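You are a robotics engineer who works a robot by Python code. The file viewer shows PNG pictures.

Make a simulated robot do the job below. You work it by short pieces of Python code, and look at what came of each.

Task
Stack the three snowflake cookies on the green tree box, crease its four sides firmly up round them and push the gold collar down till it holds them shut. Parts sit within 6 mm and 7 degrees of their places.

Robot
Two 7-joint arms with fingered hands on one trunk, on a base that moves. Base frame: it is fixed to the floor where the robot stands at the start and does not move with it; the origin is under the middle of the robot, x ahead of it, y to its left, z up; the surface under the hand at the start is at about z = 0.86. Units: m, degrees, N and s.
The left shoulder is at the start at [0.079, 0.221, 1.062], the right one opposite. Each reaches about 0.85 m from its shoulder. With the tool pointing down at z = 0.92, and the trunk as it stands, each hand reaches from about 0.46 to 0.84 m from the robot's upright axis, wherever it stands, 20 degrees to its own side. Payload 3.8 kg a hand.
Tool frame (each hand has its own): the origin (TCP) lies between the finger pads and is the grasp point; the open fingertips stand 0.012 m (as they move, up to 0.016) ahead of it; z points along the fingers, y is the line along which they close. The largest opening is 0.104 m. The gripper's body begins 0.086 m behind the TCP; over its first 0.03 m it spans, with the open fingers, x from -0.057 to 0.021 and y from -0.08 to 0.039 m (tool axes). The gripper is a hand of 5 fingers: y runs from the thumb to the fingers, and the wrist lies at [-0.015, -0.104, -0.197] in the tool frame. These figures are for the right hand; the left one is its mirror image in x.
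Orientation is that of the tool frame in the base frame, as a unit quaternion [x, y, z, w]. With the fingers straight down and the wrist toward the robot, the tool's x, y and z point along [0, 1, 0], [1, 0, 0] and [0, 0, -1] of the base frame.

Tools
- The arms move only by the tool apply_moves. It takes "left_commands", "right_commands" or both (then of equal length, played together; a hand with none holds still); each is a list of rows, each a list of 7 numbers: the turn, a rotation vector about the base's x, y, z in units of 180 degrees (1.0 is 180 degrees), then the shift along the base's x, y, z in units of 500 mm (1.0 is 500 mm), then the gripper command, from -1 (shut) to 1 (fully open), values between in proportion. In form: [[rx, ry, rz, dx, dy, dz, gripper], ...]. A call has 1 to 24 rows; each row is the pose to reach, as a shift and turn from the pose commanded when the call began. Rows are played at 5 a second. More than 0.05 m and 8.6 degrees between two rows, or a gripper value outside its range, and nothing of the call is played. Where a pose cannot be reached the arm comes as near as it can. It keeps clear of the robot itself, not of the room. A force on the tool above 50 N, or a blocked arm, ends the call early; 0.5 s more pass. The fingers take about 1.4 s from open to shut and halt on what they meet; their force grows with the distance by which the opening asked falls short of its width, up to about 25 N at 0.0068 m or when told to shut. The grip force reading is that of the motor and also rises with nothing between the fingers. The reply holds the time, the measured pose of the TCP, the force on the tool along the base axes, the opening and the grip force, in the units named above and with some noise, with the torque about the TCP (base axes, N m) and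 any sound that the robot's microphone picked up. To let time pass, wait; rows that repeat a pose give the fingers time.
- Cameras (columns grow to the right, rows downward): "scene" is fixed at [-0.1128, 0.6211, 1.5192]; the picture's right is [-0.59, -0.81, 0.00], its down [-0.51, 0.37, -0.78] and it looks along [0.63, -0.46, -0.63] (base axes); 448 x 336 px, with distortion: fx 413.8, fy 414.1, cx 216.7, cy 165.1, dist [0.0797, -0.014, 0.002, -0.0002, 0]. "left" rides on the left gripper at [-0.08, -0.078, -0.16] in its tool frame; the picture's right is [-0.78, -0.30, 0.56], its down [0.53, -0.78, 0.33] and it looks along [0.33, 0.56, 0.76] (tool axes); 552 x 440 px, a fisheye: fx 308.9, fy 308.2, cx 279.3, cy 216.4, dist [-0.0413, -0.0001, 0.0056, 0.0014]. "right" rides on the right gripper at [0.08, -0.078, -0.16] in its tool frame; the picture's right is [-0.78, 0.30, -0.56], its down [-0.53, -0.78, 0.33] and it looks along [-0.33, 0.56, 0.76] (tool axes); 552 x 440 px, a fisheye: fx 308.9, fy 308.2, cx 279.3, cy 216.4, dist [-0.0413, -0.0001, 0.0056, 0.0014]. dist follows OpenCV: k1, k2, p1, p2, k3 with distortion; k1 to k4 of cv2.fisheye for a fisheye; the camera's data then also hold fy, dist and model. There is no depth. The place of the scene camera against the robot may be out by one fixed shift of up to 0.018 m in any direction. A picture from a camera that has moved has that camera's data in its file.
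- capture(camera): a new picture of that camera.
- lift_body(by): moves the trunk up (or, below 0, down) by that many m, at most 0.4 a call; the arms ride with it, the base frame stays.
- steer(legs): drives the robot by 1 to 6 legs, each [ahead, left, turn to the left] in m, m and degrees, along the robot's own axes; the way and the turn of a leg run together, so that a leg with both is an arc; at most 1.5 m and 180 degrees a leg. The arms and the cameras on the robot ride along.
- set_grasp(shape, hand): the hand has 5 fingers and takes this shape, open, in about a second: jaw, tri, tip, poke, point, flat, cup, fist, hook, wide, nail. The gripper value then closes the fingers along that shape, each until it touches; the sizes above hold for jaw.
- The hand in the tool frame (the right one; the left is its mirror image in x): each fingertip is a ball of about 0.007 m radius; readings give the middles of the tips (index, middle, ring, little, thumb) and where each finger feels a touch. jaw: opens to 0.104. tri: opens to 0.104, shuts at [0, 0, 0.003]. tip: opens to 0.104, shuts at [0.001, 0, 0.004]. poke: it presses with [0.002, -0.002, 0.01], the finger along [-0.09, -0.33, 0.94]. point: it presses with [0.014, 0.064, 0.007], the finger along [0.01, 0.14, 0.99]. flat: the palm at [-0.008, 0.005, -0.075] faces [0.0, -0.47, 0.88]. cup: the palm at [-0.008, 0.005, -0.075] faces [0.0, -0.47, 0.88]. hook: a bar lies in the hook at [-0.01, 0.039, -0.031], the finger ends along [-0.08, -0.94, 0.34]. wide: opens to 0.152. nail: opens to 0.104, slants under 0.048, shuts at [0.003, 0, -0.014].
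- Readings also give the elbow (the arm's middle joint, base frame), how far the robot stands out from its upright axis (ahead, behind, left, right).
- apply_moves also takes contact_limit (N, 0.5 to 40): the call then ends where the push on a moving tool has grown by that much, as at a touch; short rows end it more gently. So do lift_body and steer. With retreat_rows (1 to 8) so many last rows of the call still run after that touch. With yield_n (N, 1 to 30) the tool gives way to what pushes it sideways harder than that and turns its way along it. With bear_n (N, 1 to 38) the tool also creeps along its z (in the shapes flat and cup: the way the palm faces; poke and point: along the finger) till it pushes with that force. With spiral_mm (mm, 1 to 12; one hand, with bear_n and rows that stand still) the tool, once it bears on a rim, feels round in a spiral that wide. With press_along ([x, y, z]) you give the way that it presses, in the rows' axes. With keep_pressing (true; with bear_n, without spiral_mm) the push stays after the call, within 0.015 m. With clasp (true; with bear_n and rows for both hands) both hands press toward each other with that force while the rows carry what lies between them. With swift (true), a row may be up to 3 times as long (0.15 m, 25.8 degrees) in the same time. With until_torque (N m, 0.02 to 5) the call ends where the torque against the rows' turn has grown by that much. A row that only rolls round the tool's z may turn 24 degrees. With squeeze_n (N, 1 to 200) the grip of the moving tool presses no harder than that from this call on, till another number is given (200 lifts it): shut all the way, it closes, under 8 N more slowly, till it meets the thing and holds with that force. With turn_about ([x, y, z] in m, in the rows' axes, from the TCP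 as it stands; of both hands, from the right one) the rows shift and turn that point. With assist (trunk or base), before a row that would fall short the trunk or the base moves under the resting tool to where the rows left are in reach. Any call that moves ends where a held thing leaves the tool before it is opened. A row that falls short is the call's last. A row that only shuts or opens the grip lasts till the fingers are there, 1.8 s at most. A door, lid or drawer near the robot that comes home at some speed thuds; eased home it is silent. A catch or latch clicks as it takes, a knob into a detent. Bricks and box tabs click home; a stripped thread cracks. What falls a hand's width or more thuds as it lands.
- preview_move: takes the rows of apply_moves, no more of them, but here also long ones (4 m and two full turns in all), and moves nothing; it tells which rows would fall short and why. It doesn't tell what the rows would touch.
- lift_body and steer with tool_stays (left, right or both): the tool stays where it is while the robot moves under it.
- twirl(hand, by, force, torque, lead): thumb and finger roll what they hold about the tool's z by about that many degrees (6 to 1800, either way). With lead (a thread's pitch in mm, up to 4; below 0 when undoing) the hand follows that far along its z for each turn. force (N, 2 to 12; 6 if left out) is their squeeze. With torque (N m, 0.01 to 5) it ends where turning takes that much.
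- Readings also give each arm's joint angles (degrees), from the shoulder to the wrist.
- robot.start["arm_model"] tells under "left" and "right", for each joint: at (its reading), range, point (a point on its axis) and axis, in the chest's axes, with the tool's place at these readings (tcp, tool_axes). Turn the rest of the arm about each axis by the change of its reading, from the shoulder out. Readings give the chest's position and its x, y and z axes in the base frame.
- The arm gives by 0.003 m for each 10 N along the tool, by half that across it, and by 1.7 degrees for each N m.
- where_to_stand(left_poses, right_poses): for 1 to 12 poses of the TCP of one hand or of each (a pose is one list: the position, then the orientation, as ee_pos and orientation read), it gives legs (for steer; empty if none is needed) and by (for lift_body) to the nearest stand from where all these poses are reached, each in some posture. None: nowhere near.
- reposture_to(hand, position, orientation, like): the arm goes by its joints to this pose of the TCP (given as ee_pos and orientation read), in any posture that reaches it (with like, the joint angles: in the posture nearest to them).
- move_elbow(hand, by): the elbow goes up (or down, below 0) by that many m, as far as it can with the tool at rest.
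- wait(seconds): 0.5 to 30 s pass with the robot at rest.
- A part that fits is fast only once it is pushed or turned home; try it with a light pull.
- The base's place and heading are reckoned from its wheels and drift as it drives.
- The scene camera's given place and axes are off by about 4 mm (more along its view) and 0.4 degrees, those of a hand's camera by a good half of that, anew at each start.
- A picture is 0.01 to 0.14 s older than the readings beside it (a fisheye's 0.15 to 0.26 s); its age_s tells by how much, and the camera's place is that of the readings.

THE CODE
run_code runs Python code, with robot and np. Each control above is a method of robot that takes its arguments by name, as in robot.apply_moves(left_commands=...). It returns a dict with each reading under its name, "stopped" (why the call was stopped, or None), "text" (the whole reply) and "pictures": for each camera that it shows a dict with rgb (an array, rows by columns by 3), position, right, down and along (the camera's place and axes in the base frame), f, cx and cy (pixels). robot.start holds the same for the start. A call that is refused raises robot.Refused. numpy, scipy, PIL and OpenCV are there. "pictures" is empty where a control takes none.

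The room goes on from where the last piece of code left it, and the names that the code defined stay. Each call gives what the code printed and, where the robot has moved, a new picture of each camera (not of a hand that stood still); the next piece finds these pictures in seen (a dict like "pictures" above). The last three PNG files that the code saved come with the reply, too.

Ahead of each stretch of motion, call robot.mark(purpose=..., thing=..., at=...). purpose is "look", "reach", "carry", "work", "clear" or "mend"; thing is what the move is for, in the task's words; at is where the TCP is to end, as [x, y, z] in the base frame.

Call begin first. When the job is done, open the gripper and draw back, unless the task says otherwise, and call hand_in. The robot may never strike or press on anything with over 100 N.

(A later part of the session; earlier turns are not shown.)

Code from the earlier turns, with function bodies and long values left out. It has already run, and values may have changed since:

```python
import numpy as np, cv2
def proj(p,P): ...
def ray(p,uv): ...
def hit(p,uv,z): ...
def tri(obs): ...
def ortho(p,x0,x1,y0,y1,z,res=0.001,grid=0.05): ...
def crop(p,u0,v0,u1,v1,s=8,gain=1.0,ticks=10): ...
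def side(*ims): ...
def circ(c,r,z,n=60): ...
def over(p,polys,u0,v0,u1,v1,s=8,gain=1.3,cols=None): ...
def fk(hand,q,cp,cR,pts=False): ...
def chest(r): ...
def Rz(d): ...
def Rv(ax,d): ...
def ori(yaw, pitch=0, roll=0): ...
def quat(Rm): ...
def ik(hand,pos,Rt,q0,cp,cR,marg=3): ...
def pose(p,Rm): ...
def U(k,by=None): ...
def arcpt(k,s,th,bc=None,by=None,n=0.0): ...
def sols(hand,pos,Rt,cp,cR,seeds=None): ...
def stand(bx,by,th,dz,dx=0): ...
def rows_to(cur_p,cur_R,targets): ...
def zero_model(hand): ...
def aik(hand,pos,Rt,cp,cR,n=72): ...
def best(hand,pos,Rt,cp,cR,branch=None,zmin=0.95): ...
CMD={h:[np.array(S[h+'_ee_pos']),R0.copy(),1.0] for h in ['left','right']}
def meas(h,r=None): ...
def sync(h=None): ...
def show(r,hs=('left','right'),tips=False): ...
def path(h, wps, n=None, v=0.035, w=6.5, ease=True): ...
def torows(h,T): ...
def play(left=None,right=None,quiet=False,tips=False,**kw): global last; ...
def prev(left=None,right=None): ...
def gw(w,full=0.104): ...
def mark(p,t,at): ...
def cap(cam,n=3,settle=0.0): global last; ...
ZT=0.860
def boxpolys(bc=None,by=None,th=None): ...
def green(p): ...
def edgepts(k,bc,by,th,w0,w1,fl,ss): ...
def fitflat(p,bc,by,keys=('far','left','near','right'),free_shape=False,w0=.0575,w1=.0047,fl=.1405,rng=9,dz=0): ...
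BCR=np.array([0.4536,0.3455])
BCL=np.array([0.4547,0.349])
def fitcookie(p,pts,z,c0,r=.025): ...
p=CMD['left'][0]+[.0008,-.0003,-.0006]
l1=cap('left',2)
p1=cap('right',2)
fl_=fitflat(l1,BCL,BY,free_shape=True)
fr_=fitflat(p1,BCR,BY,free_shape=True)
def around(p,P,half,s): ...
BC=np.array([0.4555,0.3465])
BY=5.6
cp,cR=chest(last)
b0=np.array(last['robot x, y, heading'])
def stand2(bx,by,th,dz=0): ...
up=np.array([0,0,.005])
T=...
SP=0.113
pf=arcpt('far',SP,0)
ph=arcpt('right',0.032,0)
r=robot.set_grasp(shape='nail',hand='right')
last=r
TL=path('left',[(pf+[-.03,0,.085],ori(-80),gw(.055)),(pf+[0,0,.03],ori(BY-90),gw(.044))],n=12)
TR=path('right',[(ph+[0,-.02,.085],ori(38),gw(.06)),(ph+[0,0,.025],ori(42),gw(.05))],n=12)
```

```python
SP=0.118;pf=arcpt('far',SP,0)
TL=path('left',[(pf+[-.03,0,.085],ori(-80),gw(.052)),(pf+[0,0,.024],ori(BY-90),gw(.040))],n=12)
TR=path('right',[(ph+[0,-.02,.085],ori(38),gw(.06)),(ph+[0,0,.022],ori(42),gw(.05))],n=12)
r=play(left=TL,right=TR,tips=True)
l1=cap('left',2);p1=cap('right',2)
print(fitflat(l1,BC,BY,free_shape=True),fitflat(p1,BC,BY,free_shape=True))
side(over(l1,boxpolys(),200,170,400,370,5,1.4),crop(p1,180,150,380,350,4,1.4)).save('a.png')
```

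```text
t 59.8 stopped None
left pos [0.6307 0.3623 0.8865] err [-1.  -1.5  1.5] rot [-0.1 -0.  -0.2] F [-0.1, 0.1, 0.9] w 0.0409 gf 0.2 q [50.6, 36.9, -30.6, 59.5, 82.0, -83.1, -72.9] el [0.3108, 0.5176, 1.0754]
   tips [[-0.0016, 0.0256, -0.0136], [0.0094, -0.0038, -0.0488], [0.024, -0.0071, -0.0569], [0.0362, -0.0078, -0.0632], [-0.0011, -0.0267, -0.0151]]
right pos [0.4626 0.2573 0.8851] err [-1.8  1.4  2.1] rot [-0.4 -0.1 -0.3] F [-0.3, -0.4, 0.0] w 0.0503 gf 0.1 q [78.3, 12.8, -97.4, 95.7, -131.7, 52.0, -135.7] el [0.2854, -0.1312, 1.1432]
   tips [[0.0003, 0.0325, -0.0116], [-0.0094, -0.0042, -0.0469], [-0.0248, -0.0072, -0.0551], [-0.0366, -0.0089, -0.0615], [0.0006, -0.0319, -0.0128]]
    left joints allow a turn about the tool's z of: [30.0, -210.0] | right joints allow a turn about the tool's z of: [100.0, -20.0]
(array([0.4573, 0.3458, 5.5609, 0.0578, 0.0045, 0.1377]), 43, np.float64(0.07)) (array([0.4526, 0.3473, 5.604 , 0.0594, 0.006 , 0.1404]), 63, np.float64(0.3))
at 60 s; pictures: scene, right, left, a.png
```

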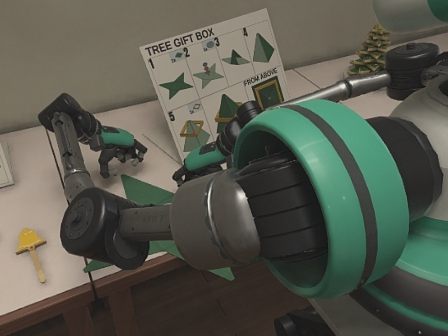

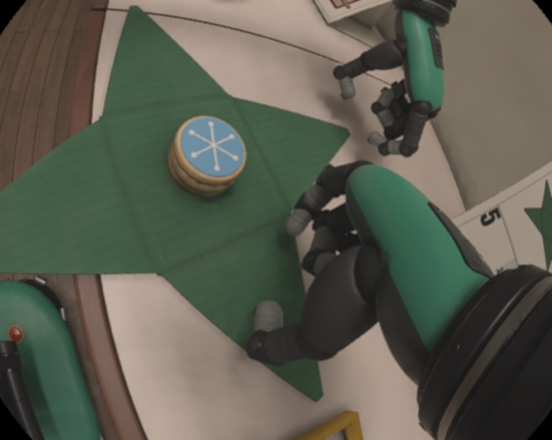

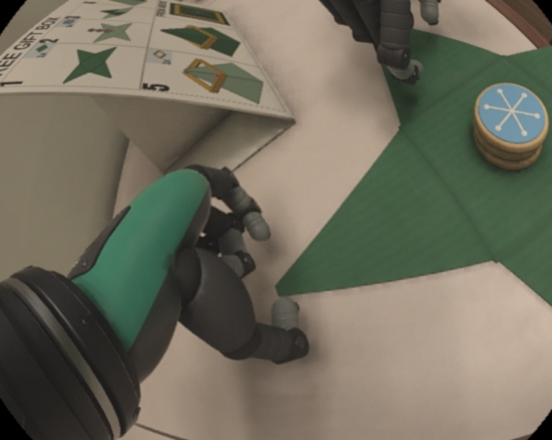

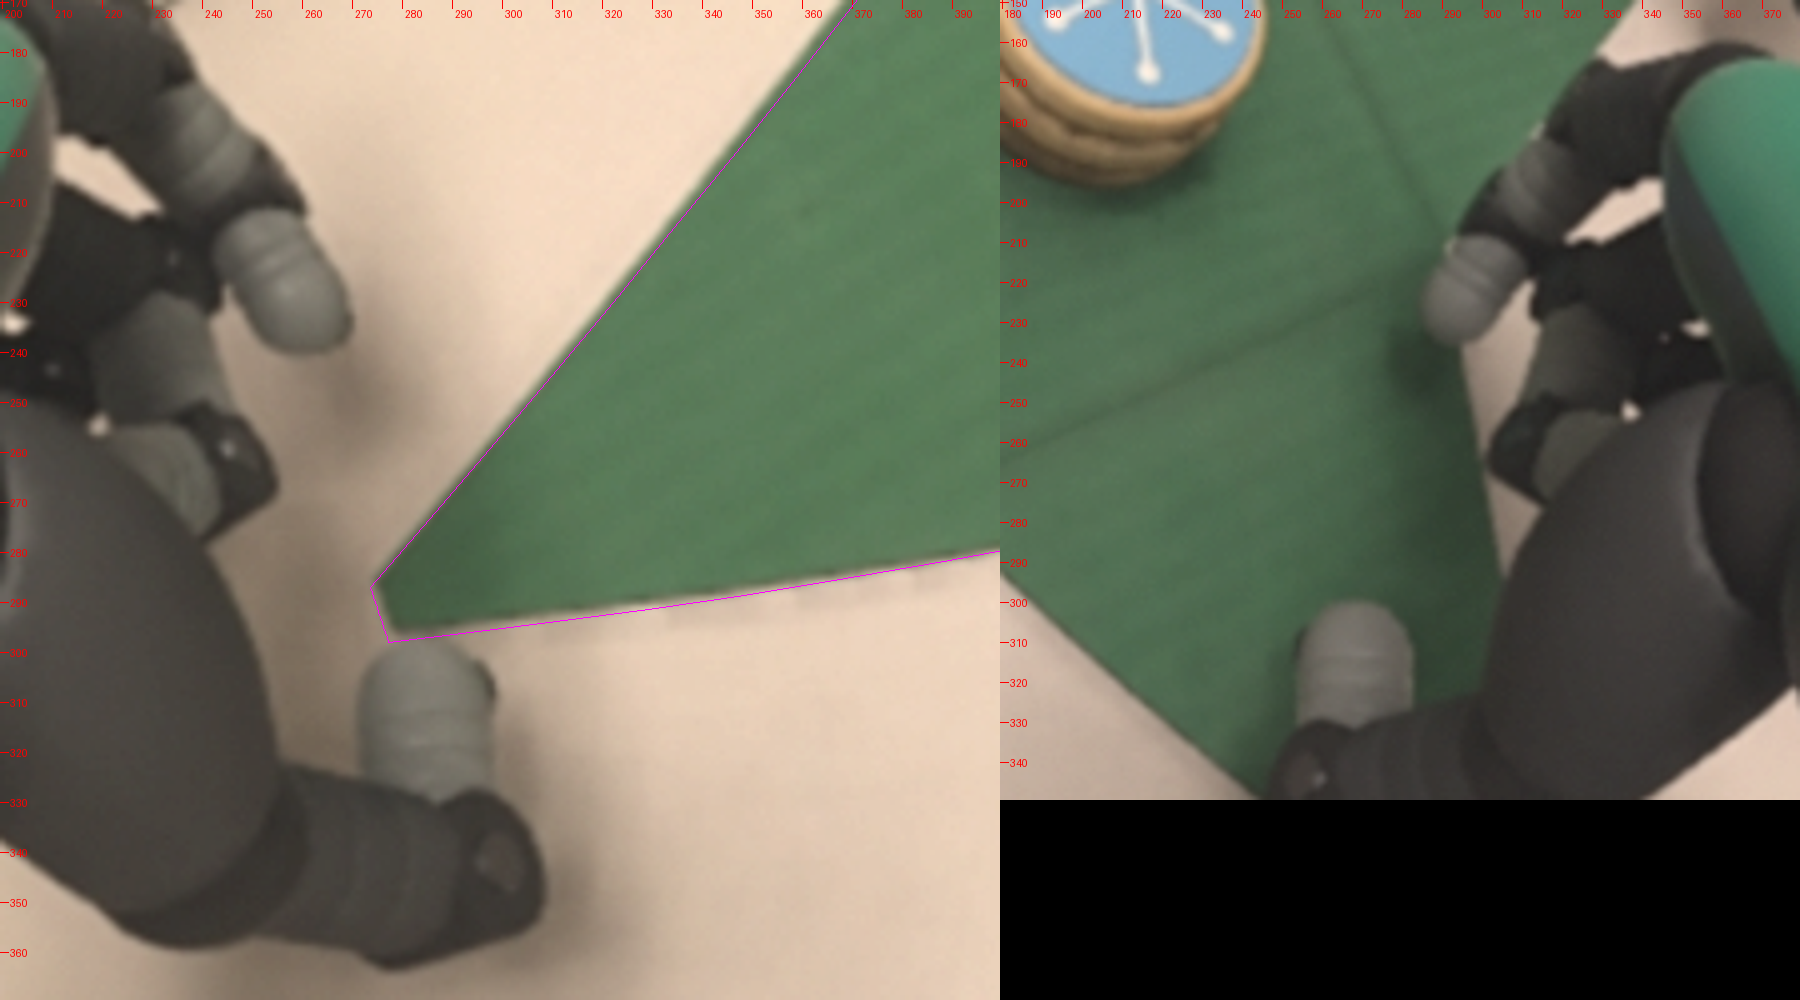

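```python
BCL=np.array([0.4552,0.3456])
SP=0.120;pf=arcpt('far',SP,0,bc=BCL);pm,Rm=meas('left')
tg=pf+0.0013*Rm[:,0];tg[2]=.8565
pL=CMD['left'][0]+(tg-pm);pR=CMD['right'][0].copy();pR[2]+=.860-meas('right')[0][2]
TL=path('left',[(pL+[0,0,.01],None,None),(pL,None,None)],n=5);TR=path('right',[(pR,None,None)],n=5)
r=play(left=TL,right=TR,quiet=True)
r=play(left=[TL[-1]]*4,right=[TR[-1]]*4,bear_n=3,keep_pressing=True,tips=True)
l1=cap('left',2);p1=cap('right',2)
side(over(l1,boxpolys(BCL),220,190,360,350,6,1.4),crop(p1,300,50,460,200,6,1.4)).save('a.png')
```

```text
t 62.4 stopped None
left pos [0.6355 0.3625 0.8529] err [0. 0. 0.] rot [-0.2 -0.2  0. ] F [2.2, 0.9, 4.1] w 0.0408 gf 0.1 q [50.5, 34.3, -31.1, 53.2, 81.2, -80.5, -77.7] el [0.3141, 0.5047, 1.0742]
   tips [[-0.0013, 0.0267, -0.0147], [0.0093, -0.0047, -0.0468], [0.0251, -0.0067, -0.0554], [0.0367, -0.0081, -0.0619], [0.0001, -0.028, -0.0149]]
right pos [0.4628 0.2553 0.8566] err [0. 0. 0.] rot [-0.1 -0.3 -0.4] F [-0.5, -0.6, 5.0] w 0.0498 gf 0.0 q [75.8, 12.2, -99.2, 93.1, -134.6, 49.3, -135.2] el [0.2829, -0.1257, 1.1315]
   tips [[0.0004, 0.0324, -0.0129], [-0.0094, -0.0042, -0.0469], [-0.0248, -0.0072, -0.0551], [-0.0381, -0.0079, -0.0621], [0.0008, -0.0327, -0.0134]]
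    left_mean force: [0.56, 0.29, 1.76] | left_still pressing with: 3 | left_touch: [[-0.0045, 0.0233, -0.0063], -, -, -, [-0.0006, -0.0276, -0.0069]] | right_mean force: [0.39, -0.09, 1.87] | right_still pressing with: 3 | right_touch: [[0.0039, 0.0287, -0.0046], -, -, -, [-0.0031, -0.0275, -0.0051]] | left joints allow a turn about the tool's z of: [20.0, -200.0] | right joints allow a turn about the tool's z of: [100.0, -20.0]
at 62 s; pictures: scene, right, left, a.png
```

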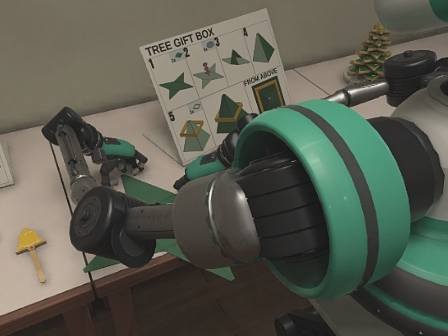

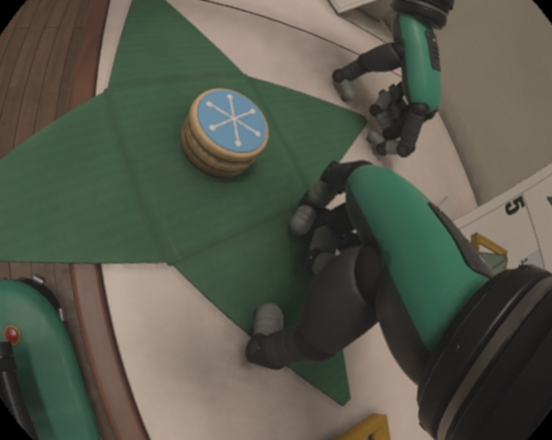

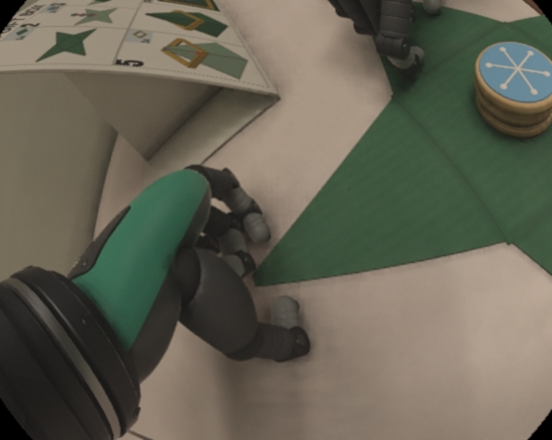

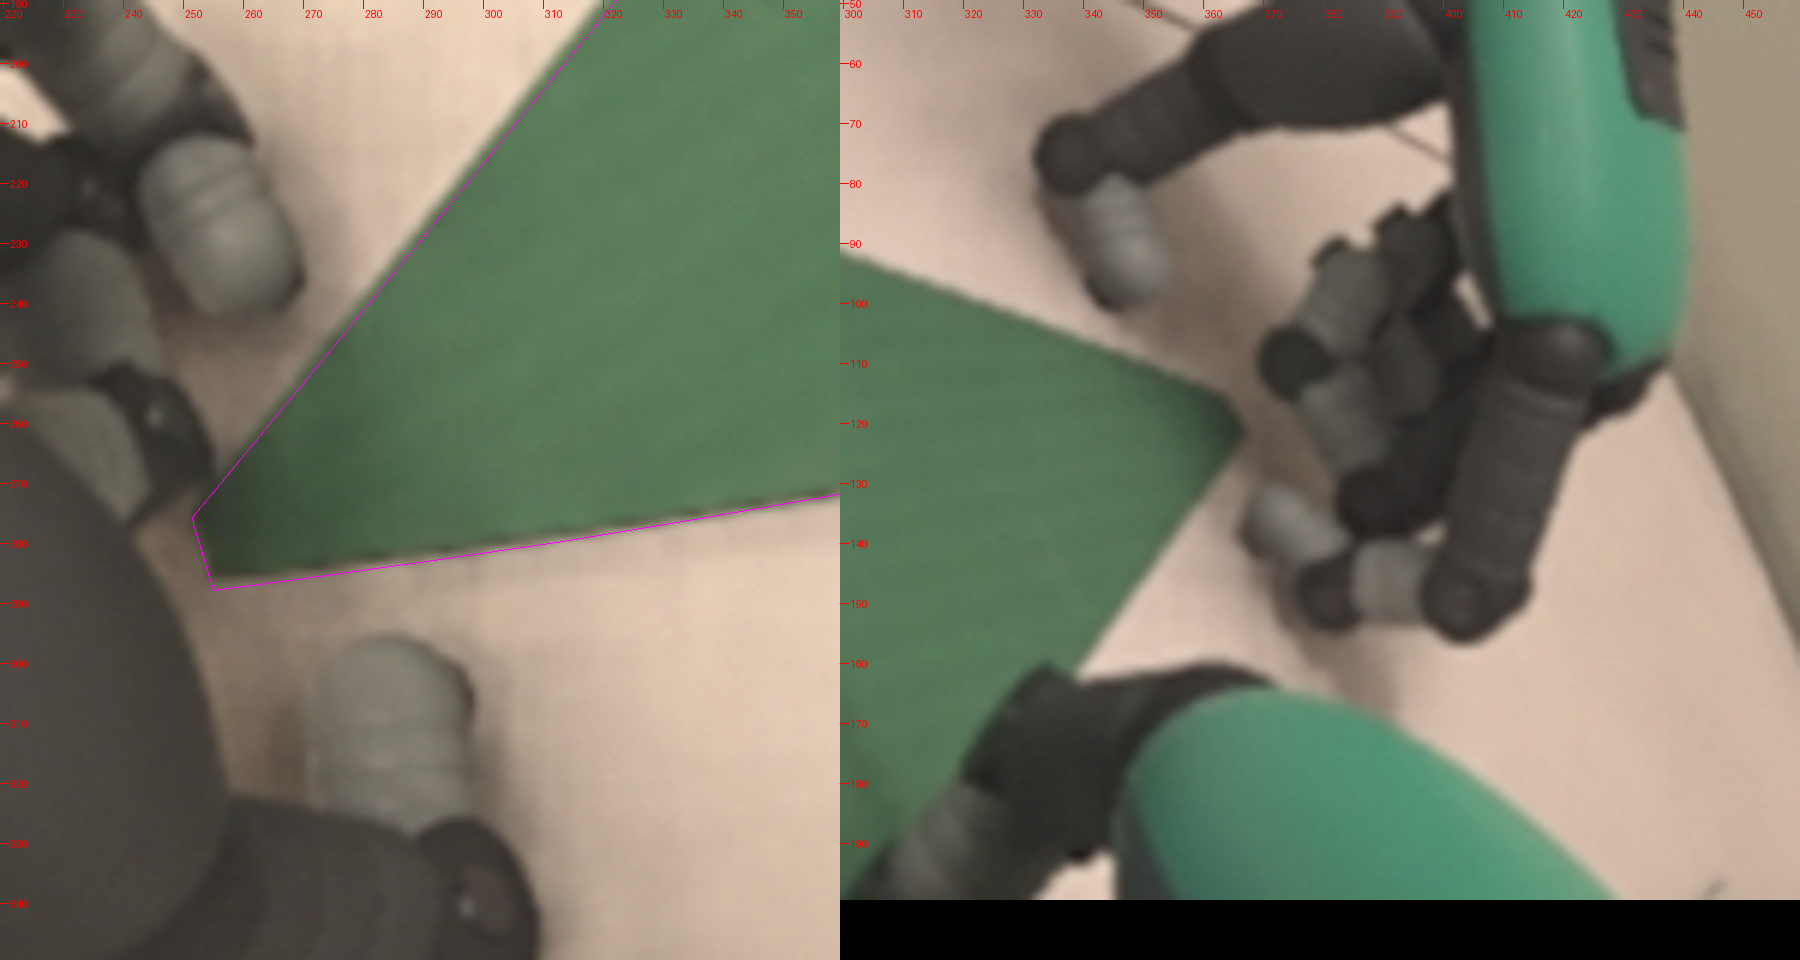

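```python
r=play(left=[(CMD['left'][0],CMD['left'][1],-1.0)]*6,bear_n=3,squeeze_n=5,tips=True)
l1=cap('left',2);p1=cap('right',2)
side(over(l1,boxpolys(BCL),220,190,360,350,6,1.4),crop(p1,300,50,460,200,6,1.4)).save('a.png')
```

```text
t 64.5 stopped None
left pos [0.6352 0.3629 0.8525] err [0. 0. 0.] rot [-0.1 -0.1  0. ] F [0.4, 0.4, 4.1] w 0.0234 gf 5.2 q [50.5, 34.3, -31.1, 53.2, 81.1, -80.6, -77.6] el [0.3141, 0.5047, 1.0742]
   tips [[-0.0019, 0.0194, -0.015], [0.009, -0.0043, -0.0536], [0.025, -0.0068, -0.0598], [0.0354, -0.008, -0.0658], [-0.0014, -0.0185, -0.0155]]
    left_mean force: [0.26, 0.02, 2.43] | left_touch: [[-0.0065, 0.0155, -0.0081], -, -, -, [-0.0077, -0.0139, -0.0082]] | right_mean force: [0.18, 0.13, 3.03] | right_still pressing with: 3 | right_touch: [[0.0043, 0.0288, -0.005], -, -, -, [-0.0026, -0.028, -0.0052]] | left joints allow a turn about the tool's z of: [20.0, -200.0]
at 65 s; pictures: scene, left, a.png
```

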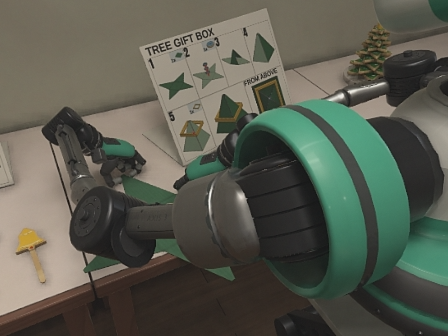

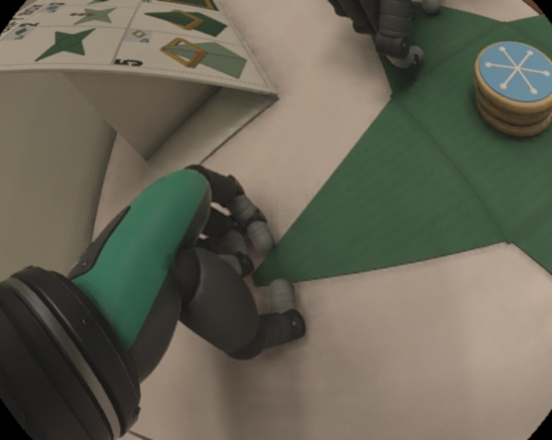

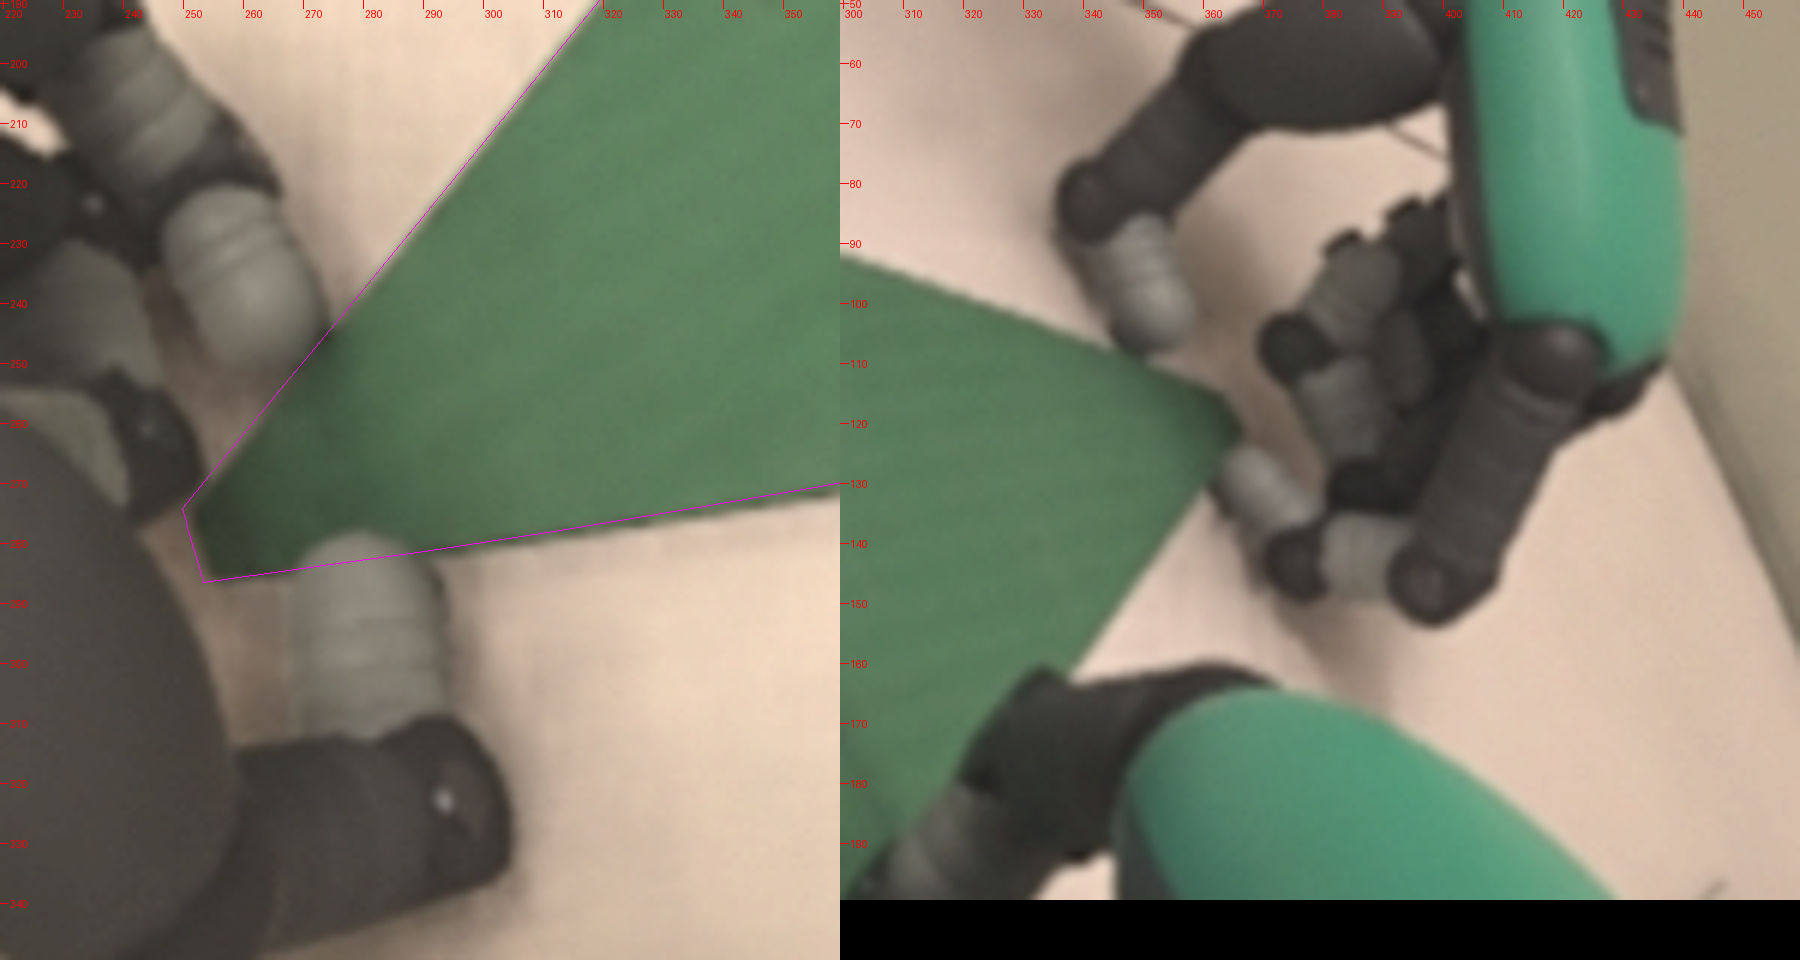

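```python
def start_fold(h,k,bc,piv):
    pm,Rm=meas(h);P=pm+Rm@np.array(piv);u=U(k);H=np.r_[bc,ZT+.0005]+u*.059
    s0=(P-H)@u;v=np.array([-u[1],u[0],0]);lat=(P-H)@v
    F=dict(h=h,k=k,u=u,v=v,H=H+lat*v,s0=s0,R=CMD[h][1].copy(),piv=np.array(piv),off=CMD[h][0]-pm,dz=P[2]-H[2])
    print('s0',s0,'lat',lat,'dz',F['dz']);return F
def fold_pose(F,th,follow=1/3,ds=0,g=-1.0):
    t=np.radians(th);u=F['u'];Z=np.array([0,0,1.])
    s=F['s0']+ds
    P=F['H']+s*(np.cos(t)*u+np.sin(t)*Z)
    Rm=Rv(np.cross(u,Z),th*follow)@F['R']
    return (P-Rm@F['piv'],Rm,g)
FF=start_fold('left','far',BCL,[-.007,0.0005,-.008])
mark('work','far side of the tree box',fold_pose(FF,128,.25)[0])
TL=[fold_pose(FF,t,.25) for t in [2,5,9,13,17,21,24,25]]
print(TL[0][0],CMD['left'][0])
r=play(left=TL,tips=True)
l1=cap('left',2);p1=cap('right',2)
side(over(l1,boxpolys(BCL,th={'far':25}),220,100,550,350,3,1.4),over(p1,boxpolys(np.array([.4526,.3473]),th={'far':25}),180,0,460,250,3,1.4)).save('a.png')
```

```text
s0 0.11481407005247435 lat -0.0008327115213177204 dz -1.2279039268037195e-05
[0.6352 0.3629 0.8566] [0.6352 0.3629 0.8525]
t 66.5 stopped None
left pos [0.6244 0.3634 0.902 ] err [-0.9  1.5  0.2] rot [-0.1  0.3  0. ] F [1.4, 0.6, -0.4] w 0.0223 gf 3.2 q [44.9, 41.2, -27.8, 71.5, 81.3, -79.4, -70.1] el [0.2875, 0.5419, 1.0691]
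   tips [[-0.0023, 0.018, -0.0136], [0.0091, -0.0031, -0.0539], [0.0264, -0.0059, -0.0617], [0.0354, -0.0078, -0.0671], [-0.0019, -0.0187, -0.0152]]
    left_touch: [[-0.0053, 0.0141, -0.0069], -, -, -, [-0.0086, -0.0133, -0.0077]] | right_still pressing with: 3 | right_touch: [[0.0036, 0.0288, -0.0039], -, -, -, [-0.0029, -0.0278, -0.004]] | left joints allow a turn about the tool's z of: [70.0, -240.0]
at 67 s; pictures: scene, left, a.png
```

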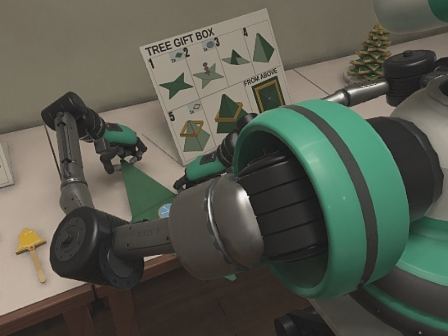

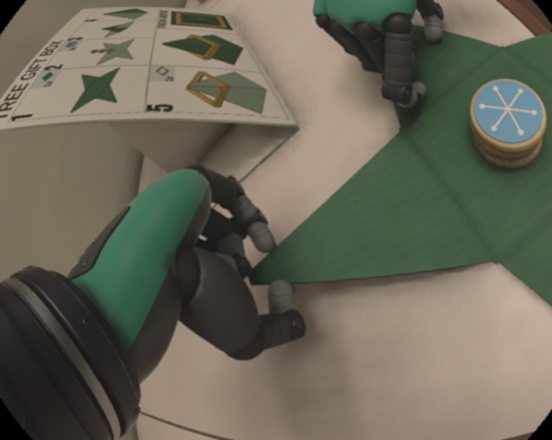

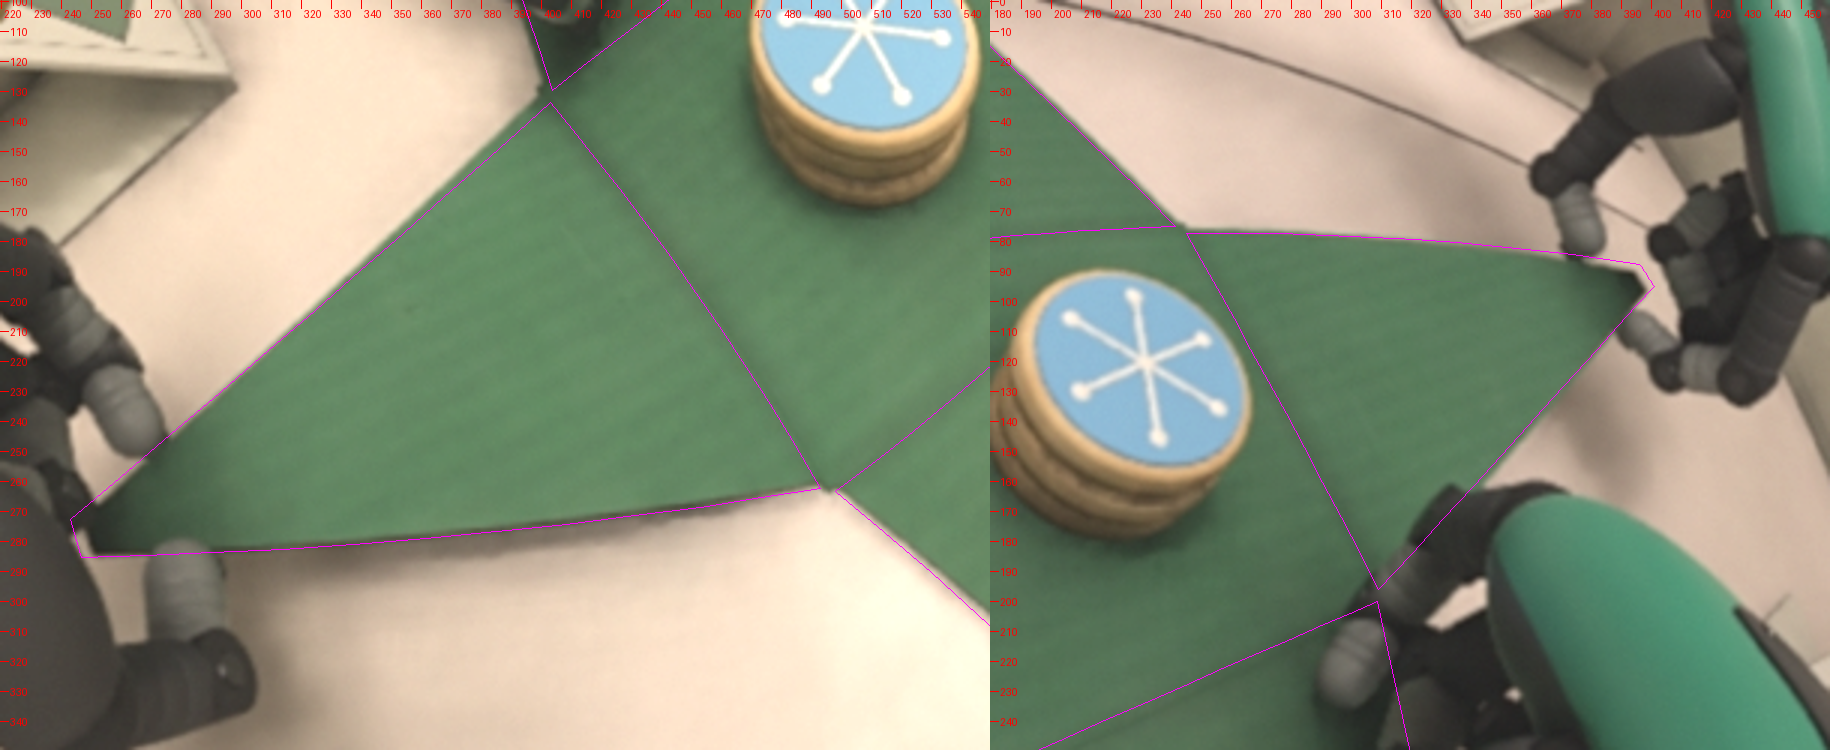

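```python
TL=[fold_pose(FF,t,.25,ds=-.0008*min(1,(t-25)/40)) for t in [28,34,41,48,55,62,69,76,82,86,88]]
prev(left=TL+[fold_pose(FF,t,.25) for t in [100,115,130]])
r=play(left=TL,tips=True)
l1=cap('left',2);p1=cap('right',2)
side(over(l1,boxpolys(BCL,th={'far':88}),200,120,550,440,3,1.4),over(p1,boxpolys(np.array([.4526,.3473]),th={'far':88}),130,0,460,280,3,1.4)).save('a.png')
```

```text
every row is in reach
left fingertips at the last pose, as now bent (base frame): [[0.443, 0.327, 0.954], [0.429, 0.347, 0.994], [0.437, 0.351, 1.009], [0.444, 0.352, 1.019], [0.439, 0.363, 0.955]]
t 68.3 stopped stopped in row 7 (left hand): the held thing left the tool; the commanded pose is now the measured one
left pos [0.5825 0.3583 0.9504] err [0. 0. 0.] rot [0. 0. 0.] F [-0.4, 0.3, 0.0] w 0.0127 gf 0.1 q [33.3, 52.1, -21.9, 96.1, 82.2, -73.1, -61.0] el [0.2463, 0.5922, 1.0754]
   tips [[-0.0037, 0.0116, -0.0127], [0.0082, -0.0039, -0.0471], [0.0246, -0.0077, -0.0565], [0.0356, -0.0093, -0.0616], [-0.002, -0.0121, -0.0149]]
    right_still pressing with: 3 | right_touch: [[0.0045, 0.0299, -0.004], -, -, -, [-0.0027, -0.0276, -0.0044]] | left joints allow a turn about the tool's z of: [140.0, -200.0] | stopped in row 7 (left hand): the held thing left the tool; the commanded pose is now the measured one
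at 69 s; pictures: scene, left
```

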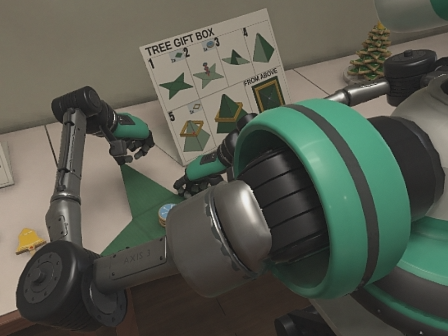

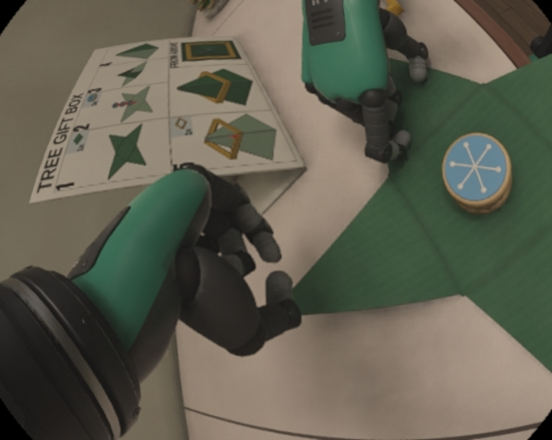

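```python
l1=cap('left',2);p1=cap('right',2);s1=cap('scene',3)
def multi(p,bc,k,ths,box,s,gain=1.4):
    polys=boxpolys(bc);cols=[(255,0,255)]*4
    i=['far','left','near','right'].index(k)
    for t in ths: polys.append(boxpolys(bc,th={k:t})[i]);cols.append((255,255,0))
    return over(p,polys,*box,s,gain,cols)
BCR=np.array([.4526,.3473])
side(multi(l1,BCL,'far',[10,20,30],(200,120,550,400),3),multi(p1,BCR,'far',[10,20,30],(200,20,460,250),3)).save('a.png')
```

```text
at 69 s; pictures: a.png
```

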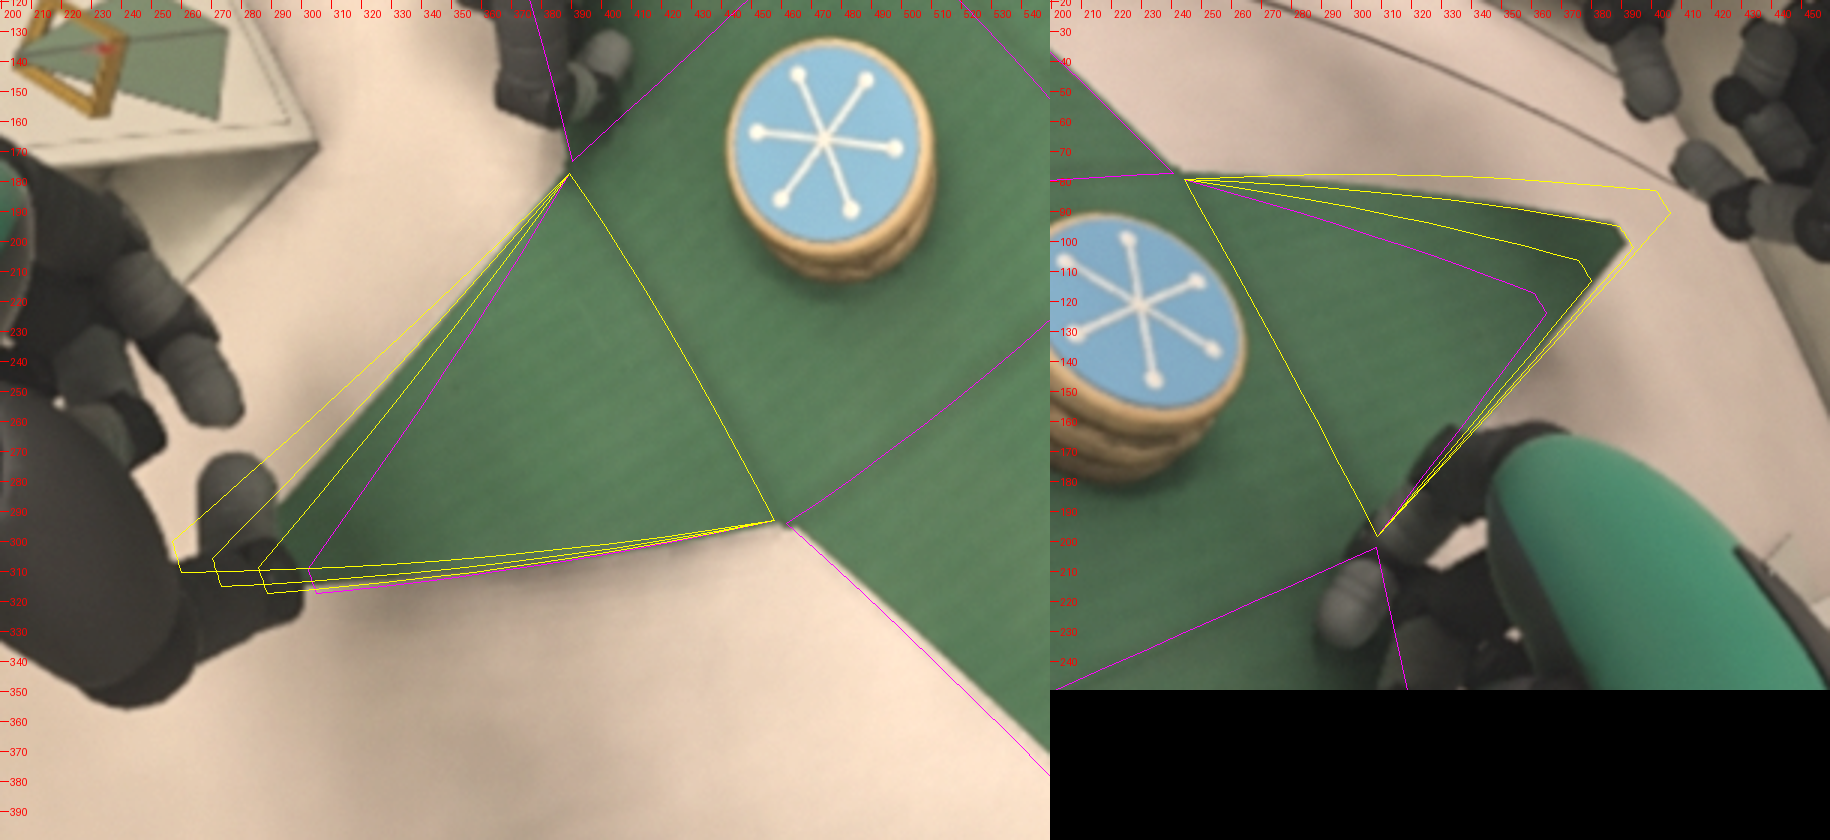

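```python
def toolcam(h):
    sg=1 if h=='right' else -1
    p=dict(l1 if h=='left' else p1);pm,Rm=meas(h)
    for k in ['right','down','along']:p[k]=Rm.T@p[k]
    p['position']=Rm.T@(p['position']-pm);return p
TCl=toolcam('left');TCr=toolcam('right');print(TCl['position'])
def onx(p,uv,x):
    d=ray(p,uv)[0];return p['position']+d*(x-p['position'][0])/d[0]
print('nail .041: thumb ball',onx(TCl,(283.5,307),0),'IP',onx(TCl,(295,342),0),'MCP',onx(TCl,(238,340),0))
print('index ball',onx(TCl,(259.5,232),-.001),'DIP',onx(TCl,(254,205),-.001),'middle DIP',onx(TCl,(243,263),.009))
print('right .05: thumb ball',onx(TCr,(268.5,313),0),'IP',onx(TCr,(261,347),0),'middle DIP',onx(TCr,(313,262),-.009))
pm,Rm=meas('left')
for nm,a,b in [('thumb ball',(279,282),(379,50)),('middle DIP',(243,263),(424,52))]:
    X,e=tri([(l1,a),(p1,b)]);print(nm,Rm.T@(X-pm),e)
print(last['left_fingertips'])
side(crop(l1,170,150,330,370,5,1.8),crop(p1,330,0,490,130,6,1.8)).save('a.png')
```

```text
[-0.0818 -0.0805 -0.1603]
nail .041: thumb ball [ 0.     -0.0275 -0.0141] IP [ 0.     -0.0492 -0.0146] MCP [ 0.     -0.0486 -0.0607]
index ball [-0.001   0.0245 -0.0149] DIP [-0.001   0.0493 -0.0105] middle DIP [ 0.009   0.0036 -0.0275]
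right .05: thumb ball [ 0.     -0.0283 -0.0113] IP [ 0.     -0.0496 -0.0161] middle DIP [-0.009   0.0074 -0.0265]
thumb ball [-0.0077 -0.0172 -0.0091] [array([14.3,  4.6]), array([10.9,  0.8])]
middle DIP [ 0.0048 -0.0005 -0.0304] [array([3.7, 1.6]), array([2.9, 0.2])]
[[-0.0037, 0.0116, -0.0127], [0.0082, -0.0039, -0.0471], [0.0246, -0.0077, -0.0565], [0.0356, -0.0093, -0.0616], [-0.002, -0.0121, -0.0149]]
at 69 s; pictures: a.png
```

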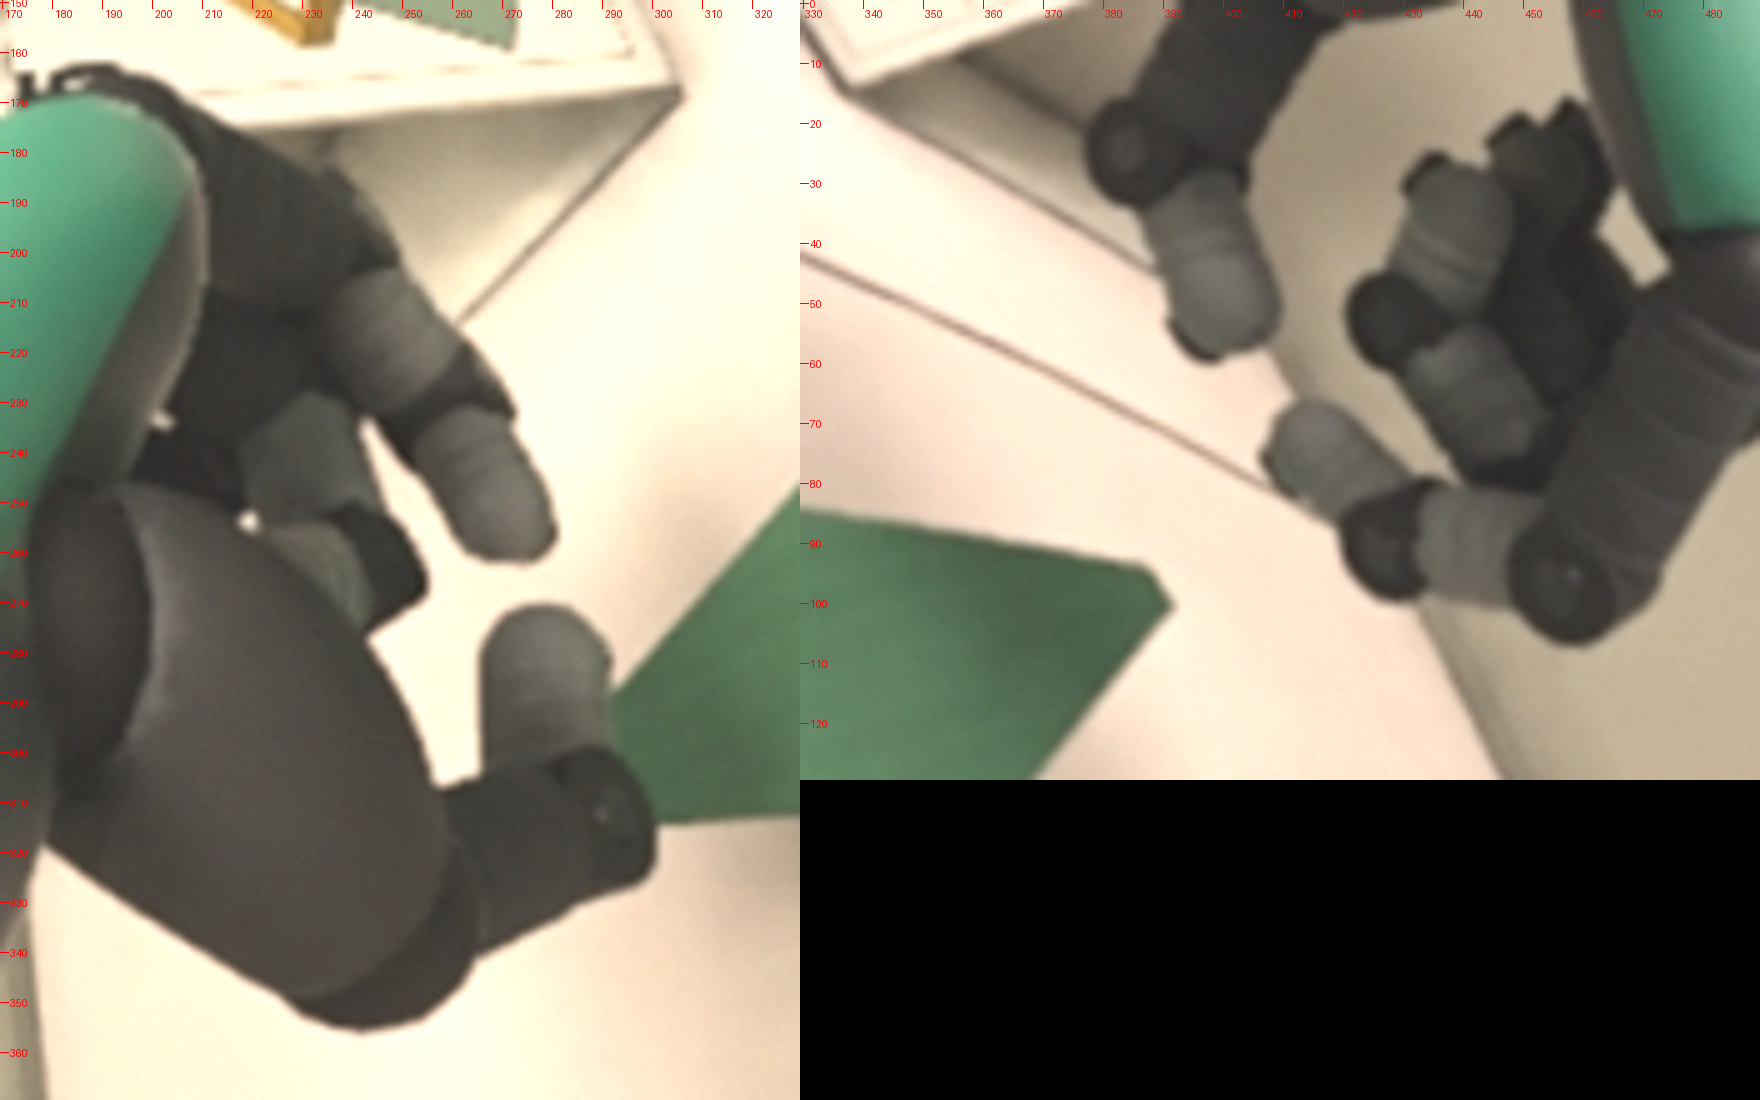

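```python
ZT=0.860
def barpose(k,s,th,Rm,bc,piv,g,n=0.008):
    P=arcpt(k,s,th,bc=bc,n=n);return (P-Rm@np.array(piv),Rm,g)
RF=Rv(np.cross(U('far'),[0,0,1]),14)@ori(BY-90);PV=[0,-.0245,-.0135];G48=gw(.048)
CMD['left'][2]=gw(.0127)
mark('mend','far side of the tree box',barpose('far',.113,19,RF,BCL,PV,G48)[0])
w1=barpose('far',.150,19,RF,BCL,PV,G48,n=-.032);w2=barpose('far',.160,19,RF,BCL,PV,G48,n=-.008);w3=barpose('far',.153,19,RF,BCL,PV,G48,n=.013)
TL=path('left',[w1,w2,w3],n=9)
print(np.array([t[0] for t in TL]))
prev(left=TL+[barpose('far',.113,t,RF,BCL,PV,G48) for t in [19,40,60,80,100,120,136]])
```

```text
[[0.5911 0.3547 0.95  ]
 [0.6073 0.3487 0.9472]
 [0.6221 0.3442 0.9421]
 [0.6358 0.3413 0.9356]
 [0.6484 0.3401 0.9282]
 [0.6615 0.341  0.9183]
 [0.6676 0.3418 0.9048]
 [0.6677 0.3418 0.8923]
 [0.6677 0.3418 0.8854]]
every row is in reach
left fingertips at the last pose, as now bent (base frame): [[0.437, 0.311, 0.942], [0.441, 0.323, 0.979], [0.454, 0.327, 0.99], [0.463, 0.329, 1.0], [0.436, 0.329, 0.945]]
at 69 s; pictures: scene
```

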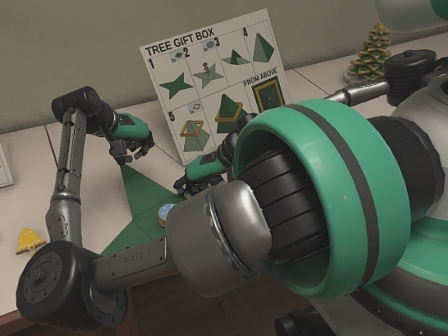

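```python
r=play(left=TL,tips=True)
l1=cap('left',2);p1=cap('right',2)
pm,Rm=meas('left');tb=pm+Rm@np.array(r['left_fingertips'][4]);print('thumb ball',tb,'lat',(tb-np.r_[BCL,0])@U('left'))
side(over(l1,boxpolys(BCL,th={'far':19}),220,180,400,370,5,1.5),crop(p1,320,30,490,190,5,1.5)).save('a.png')
```

```text
t 71.0 stopped None
left pos [0.668  0.3438 0.8827] err [ 0.3  2.  -2.7] rot [ 0.  -0.4 -0.1] F [1.3, -0.2, -0.4] w 0.0482 gf 0.1 q [47.3, 36.0, -29.8, 64.9, 76.5, -70.9, -76.5] el [0.2993, 0.516, 1.0641]
   tips [[-0.0008, 0.0304, -0.014], [0.0085, -0.0026, -0.047], [0.025, -0.0073, -0.0549], [0.0361, -0.0078, -0.0624], [-0.0016, -0.0307, -0.0141]]
    right_still pressing with: 3 | right_touch: [[0.0043, 0.0292, -0.0051], -, -, -, -] | left joints allow a turn about the tool's z of: [50.0, -220.0]
thumb ball [0.66   0.3739 0.896 ] lat 0.008149195711439853
at 71 s; pictures: scene, left, a.png
```

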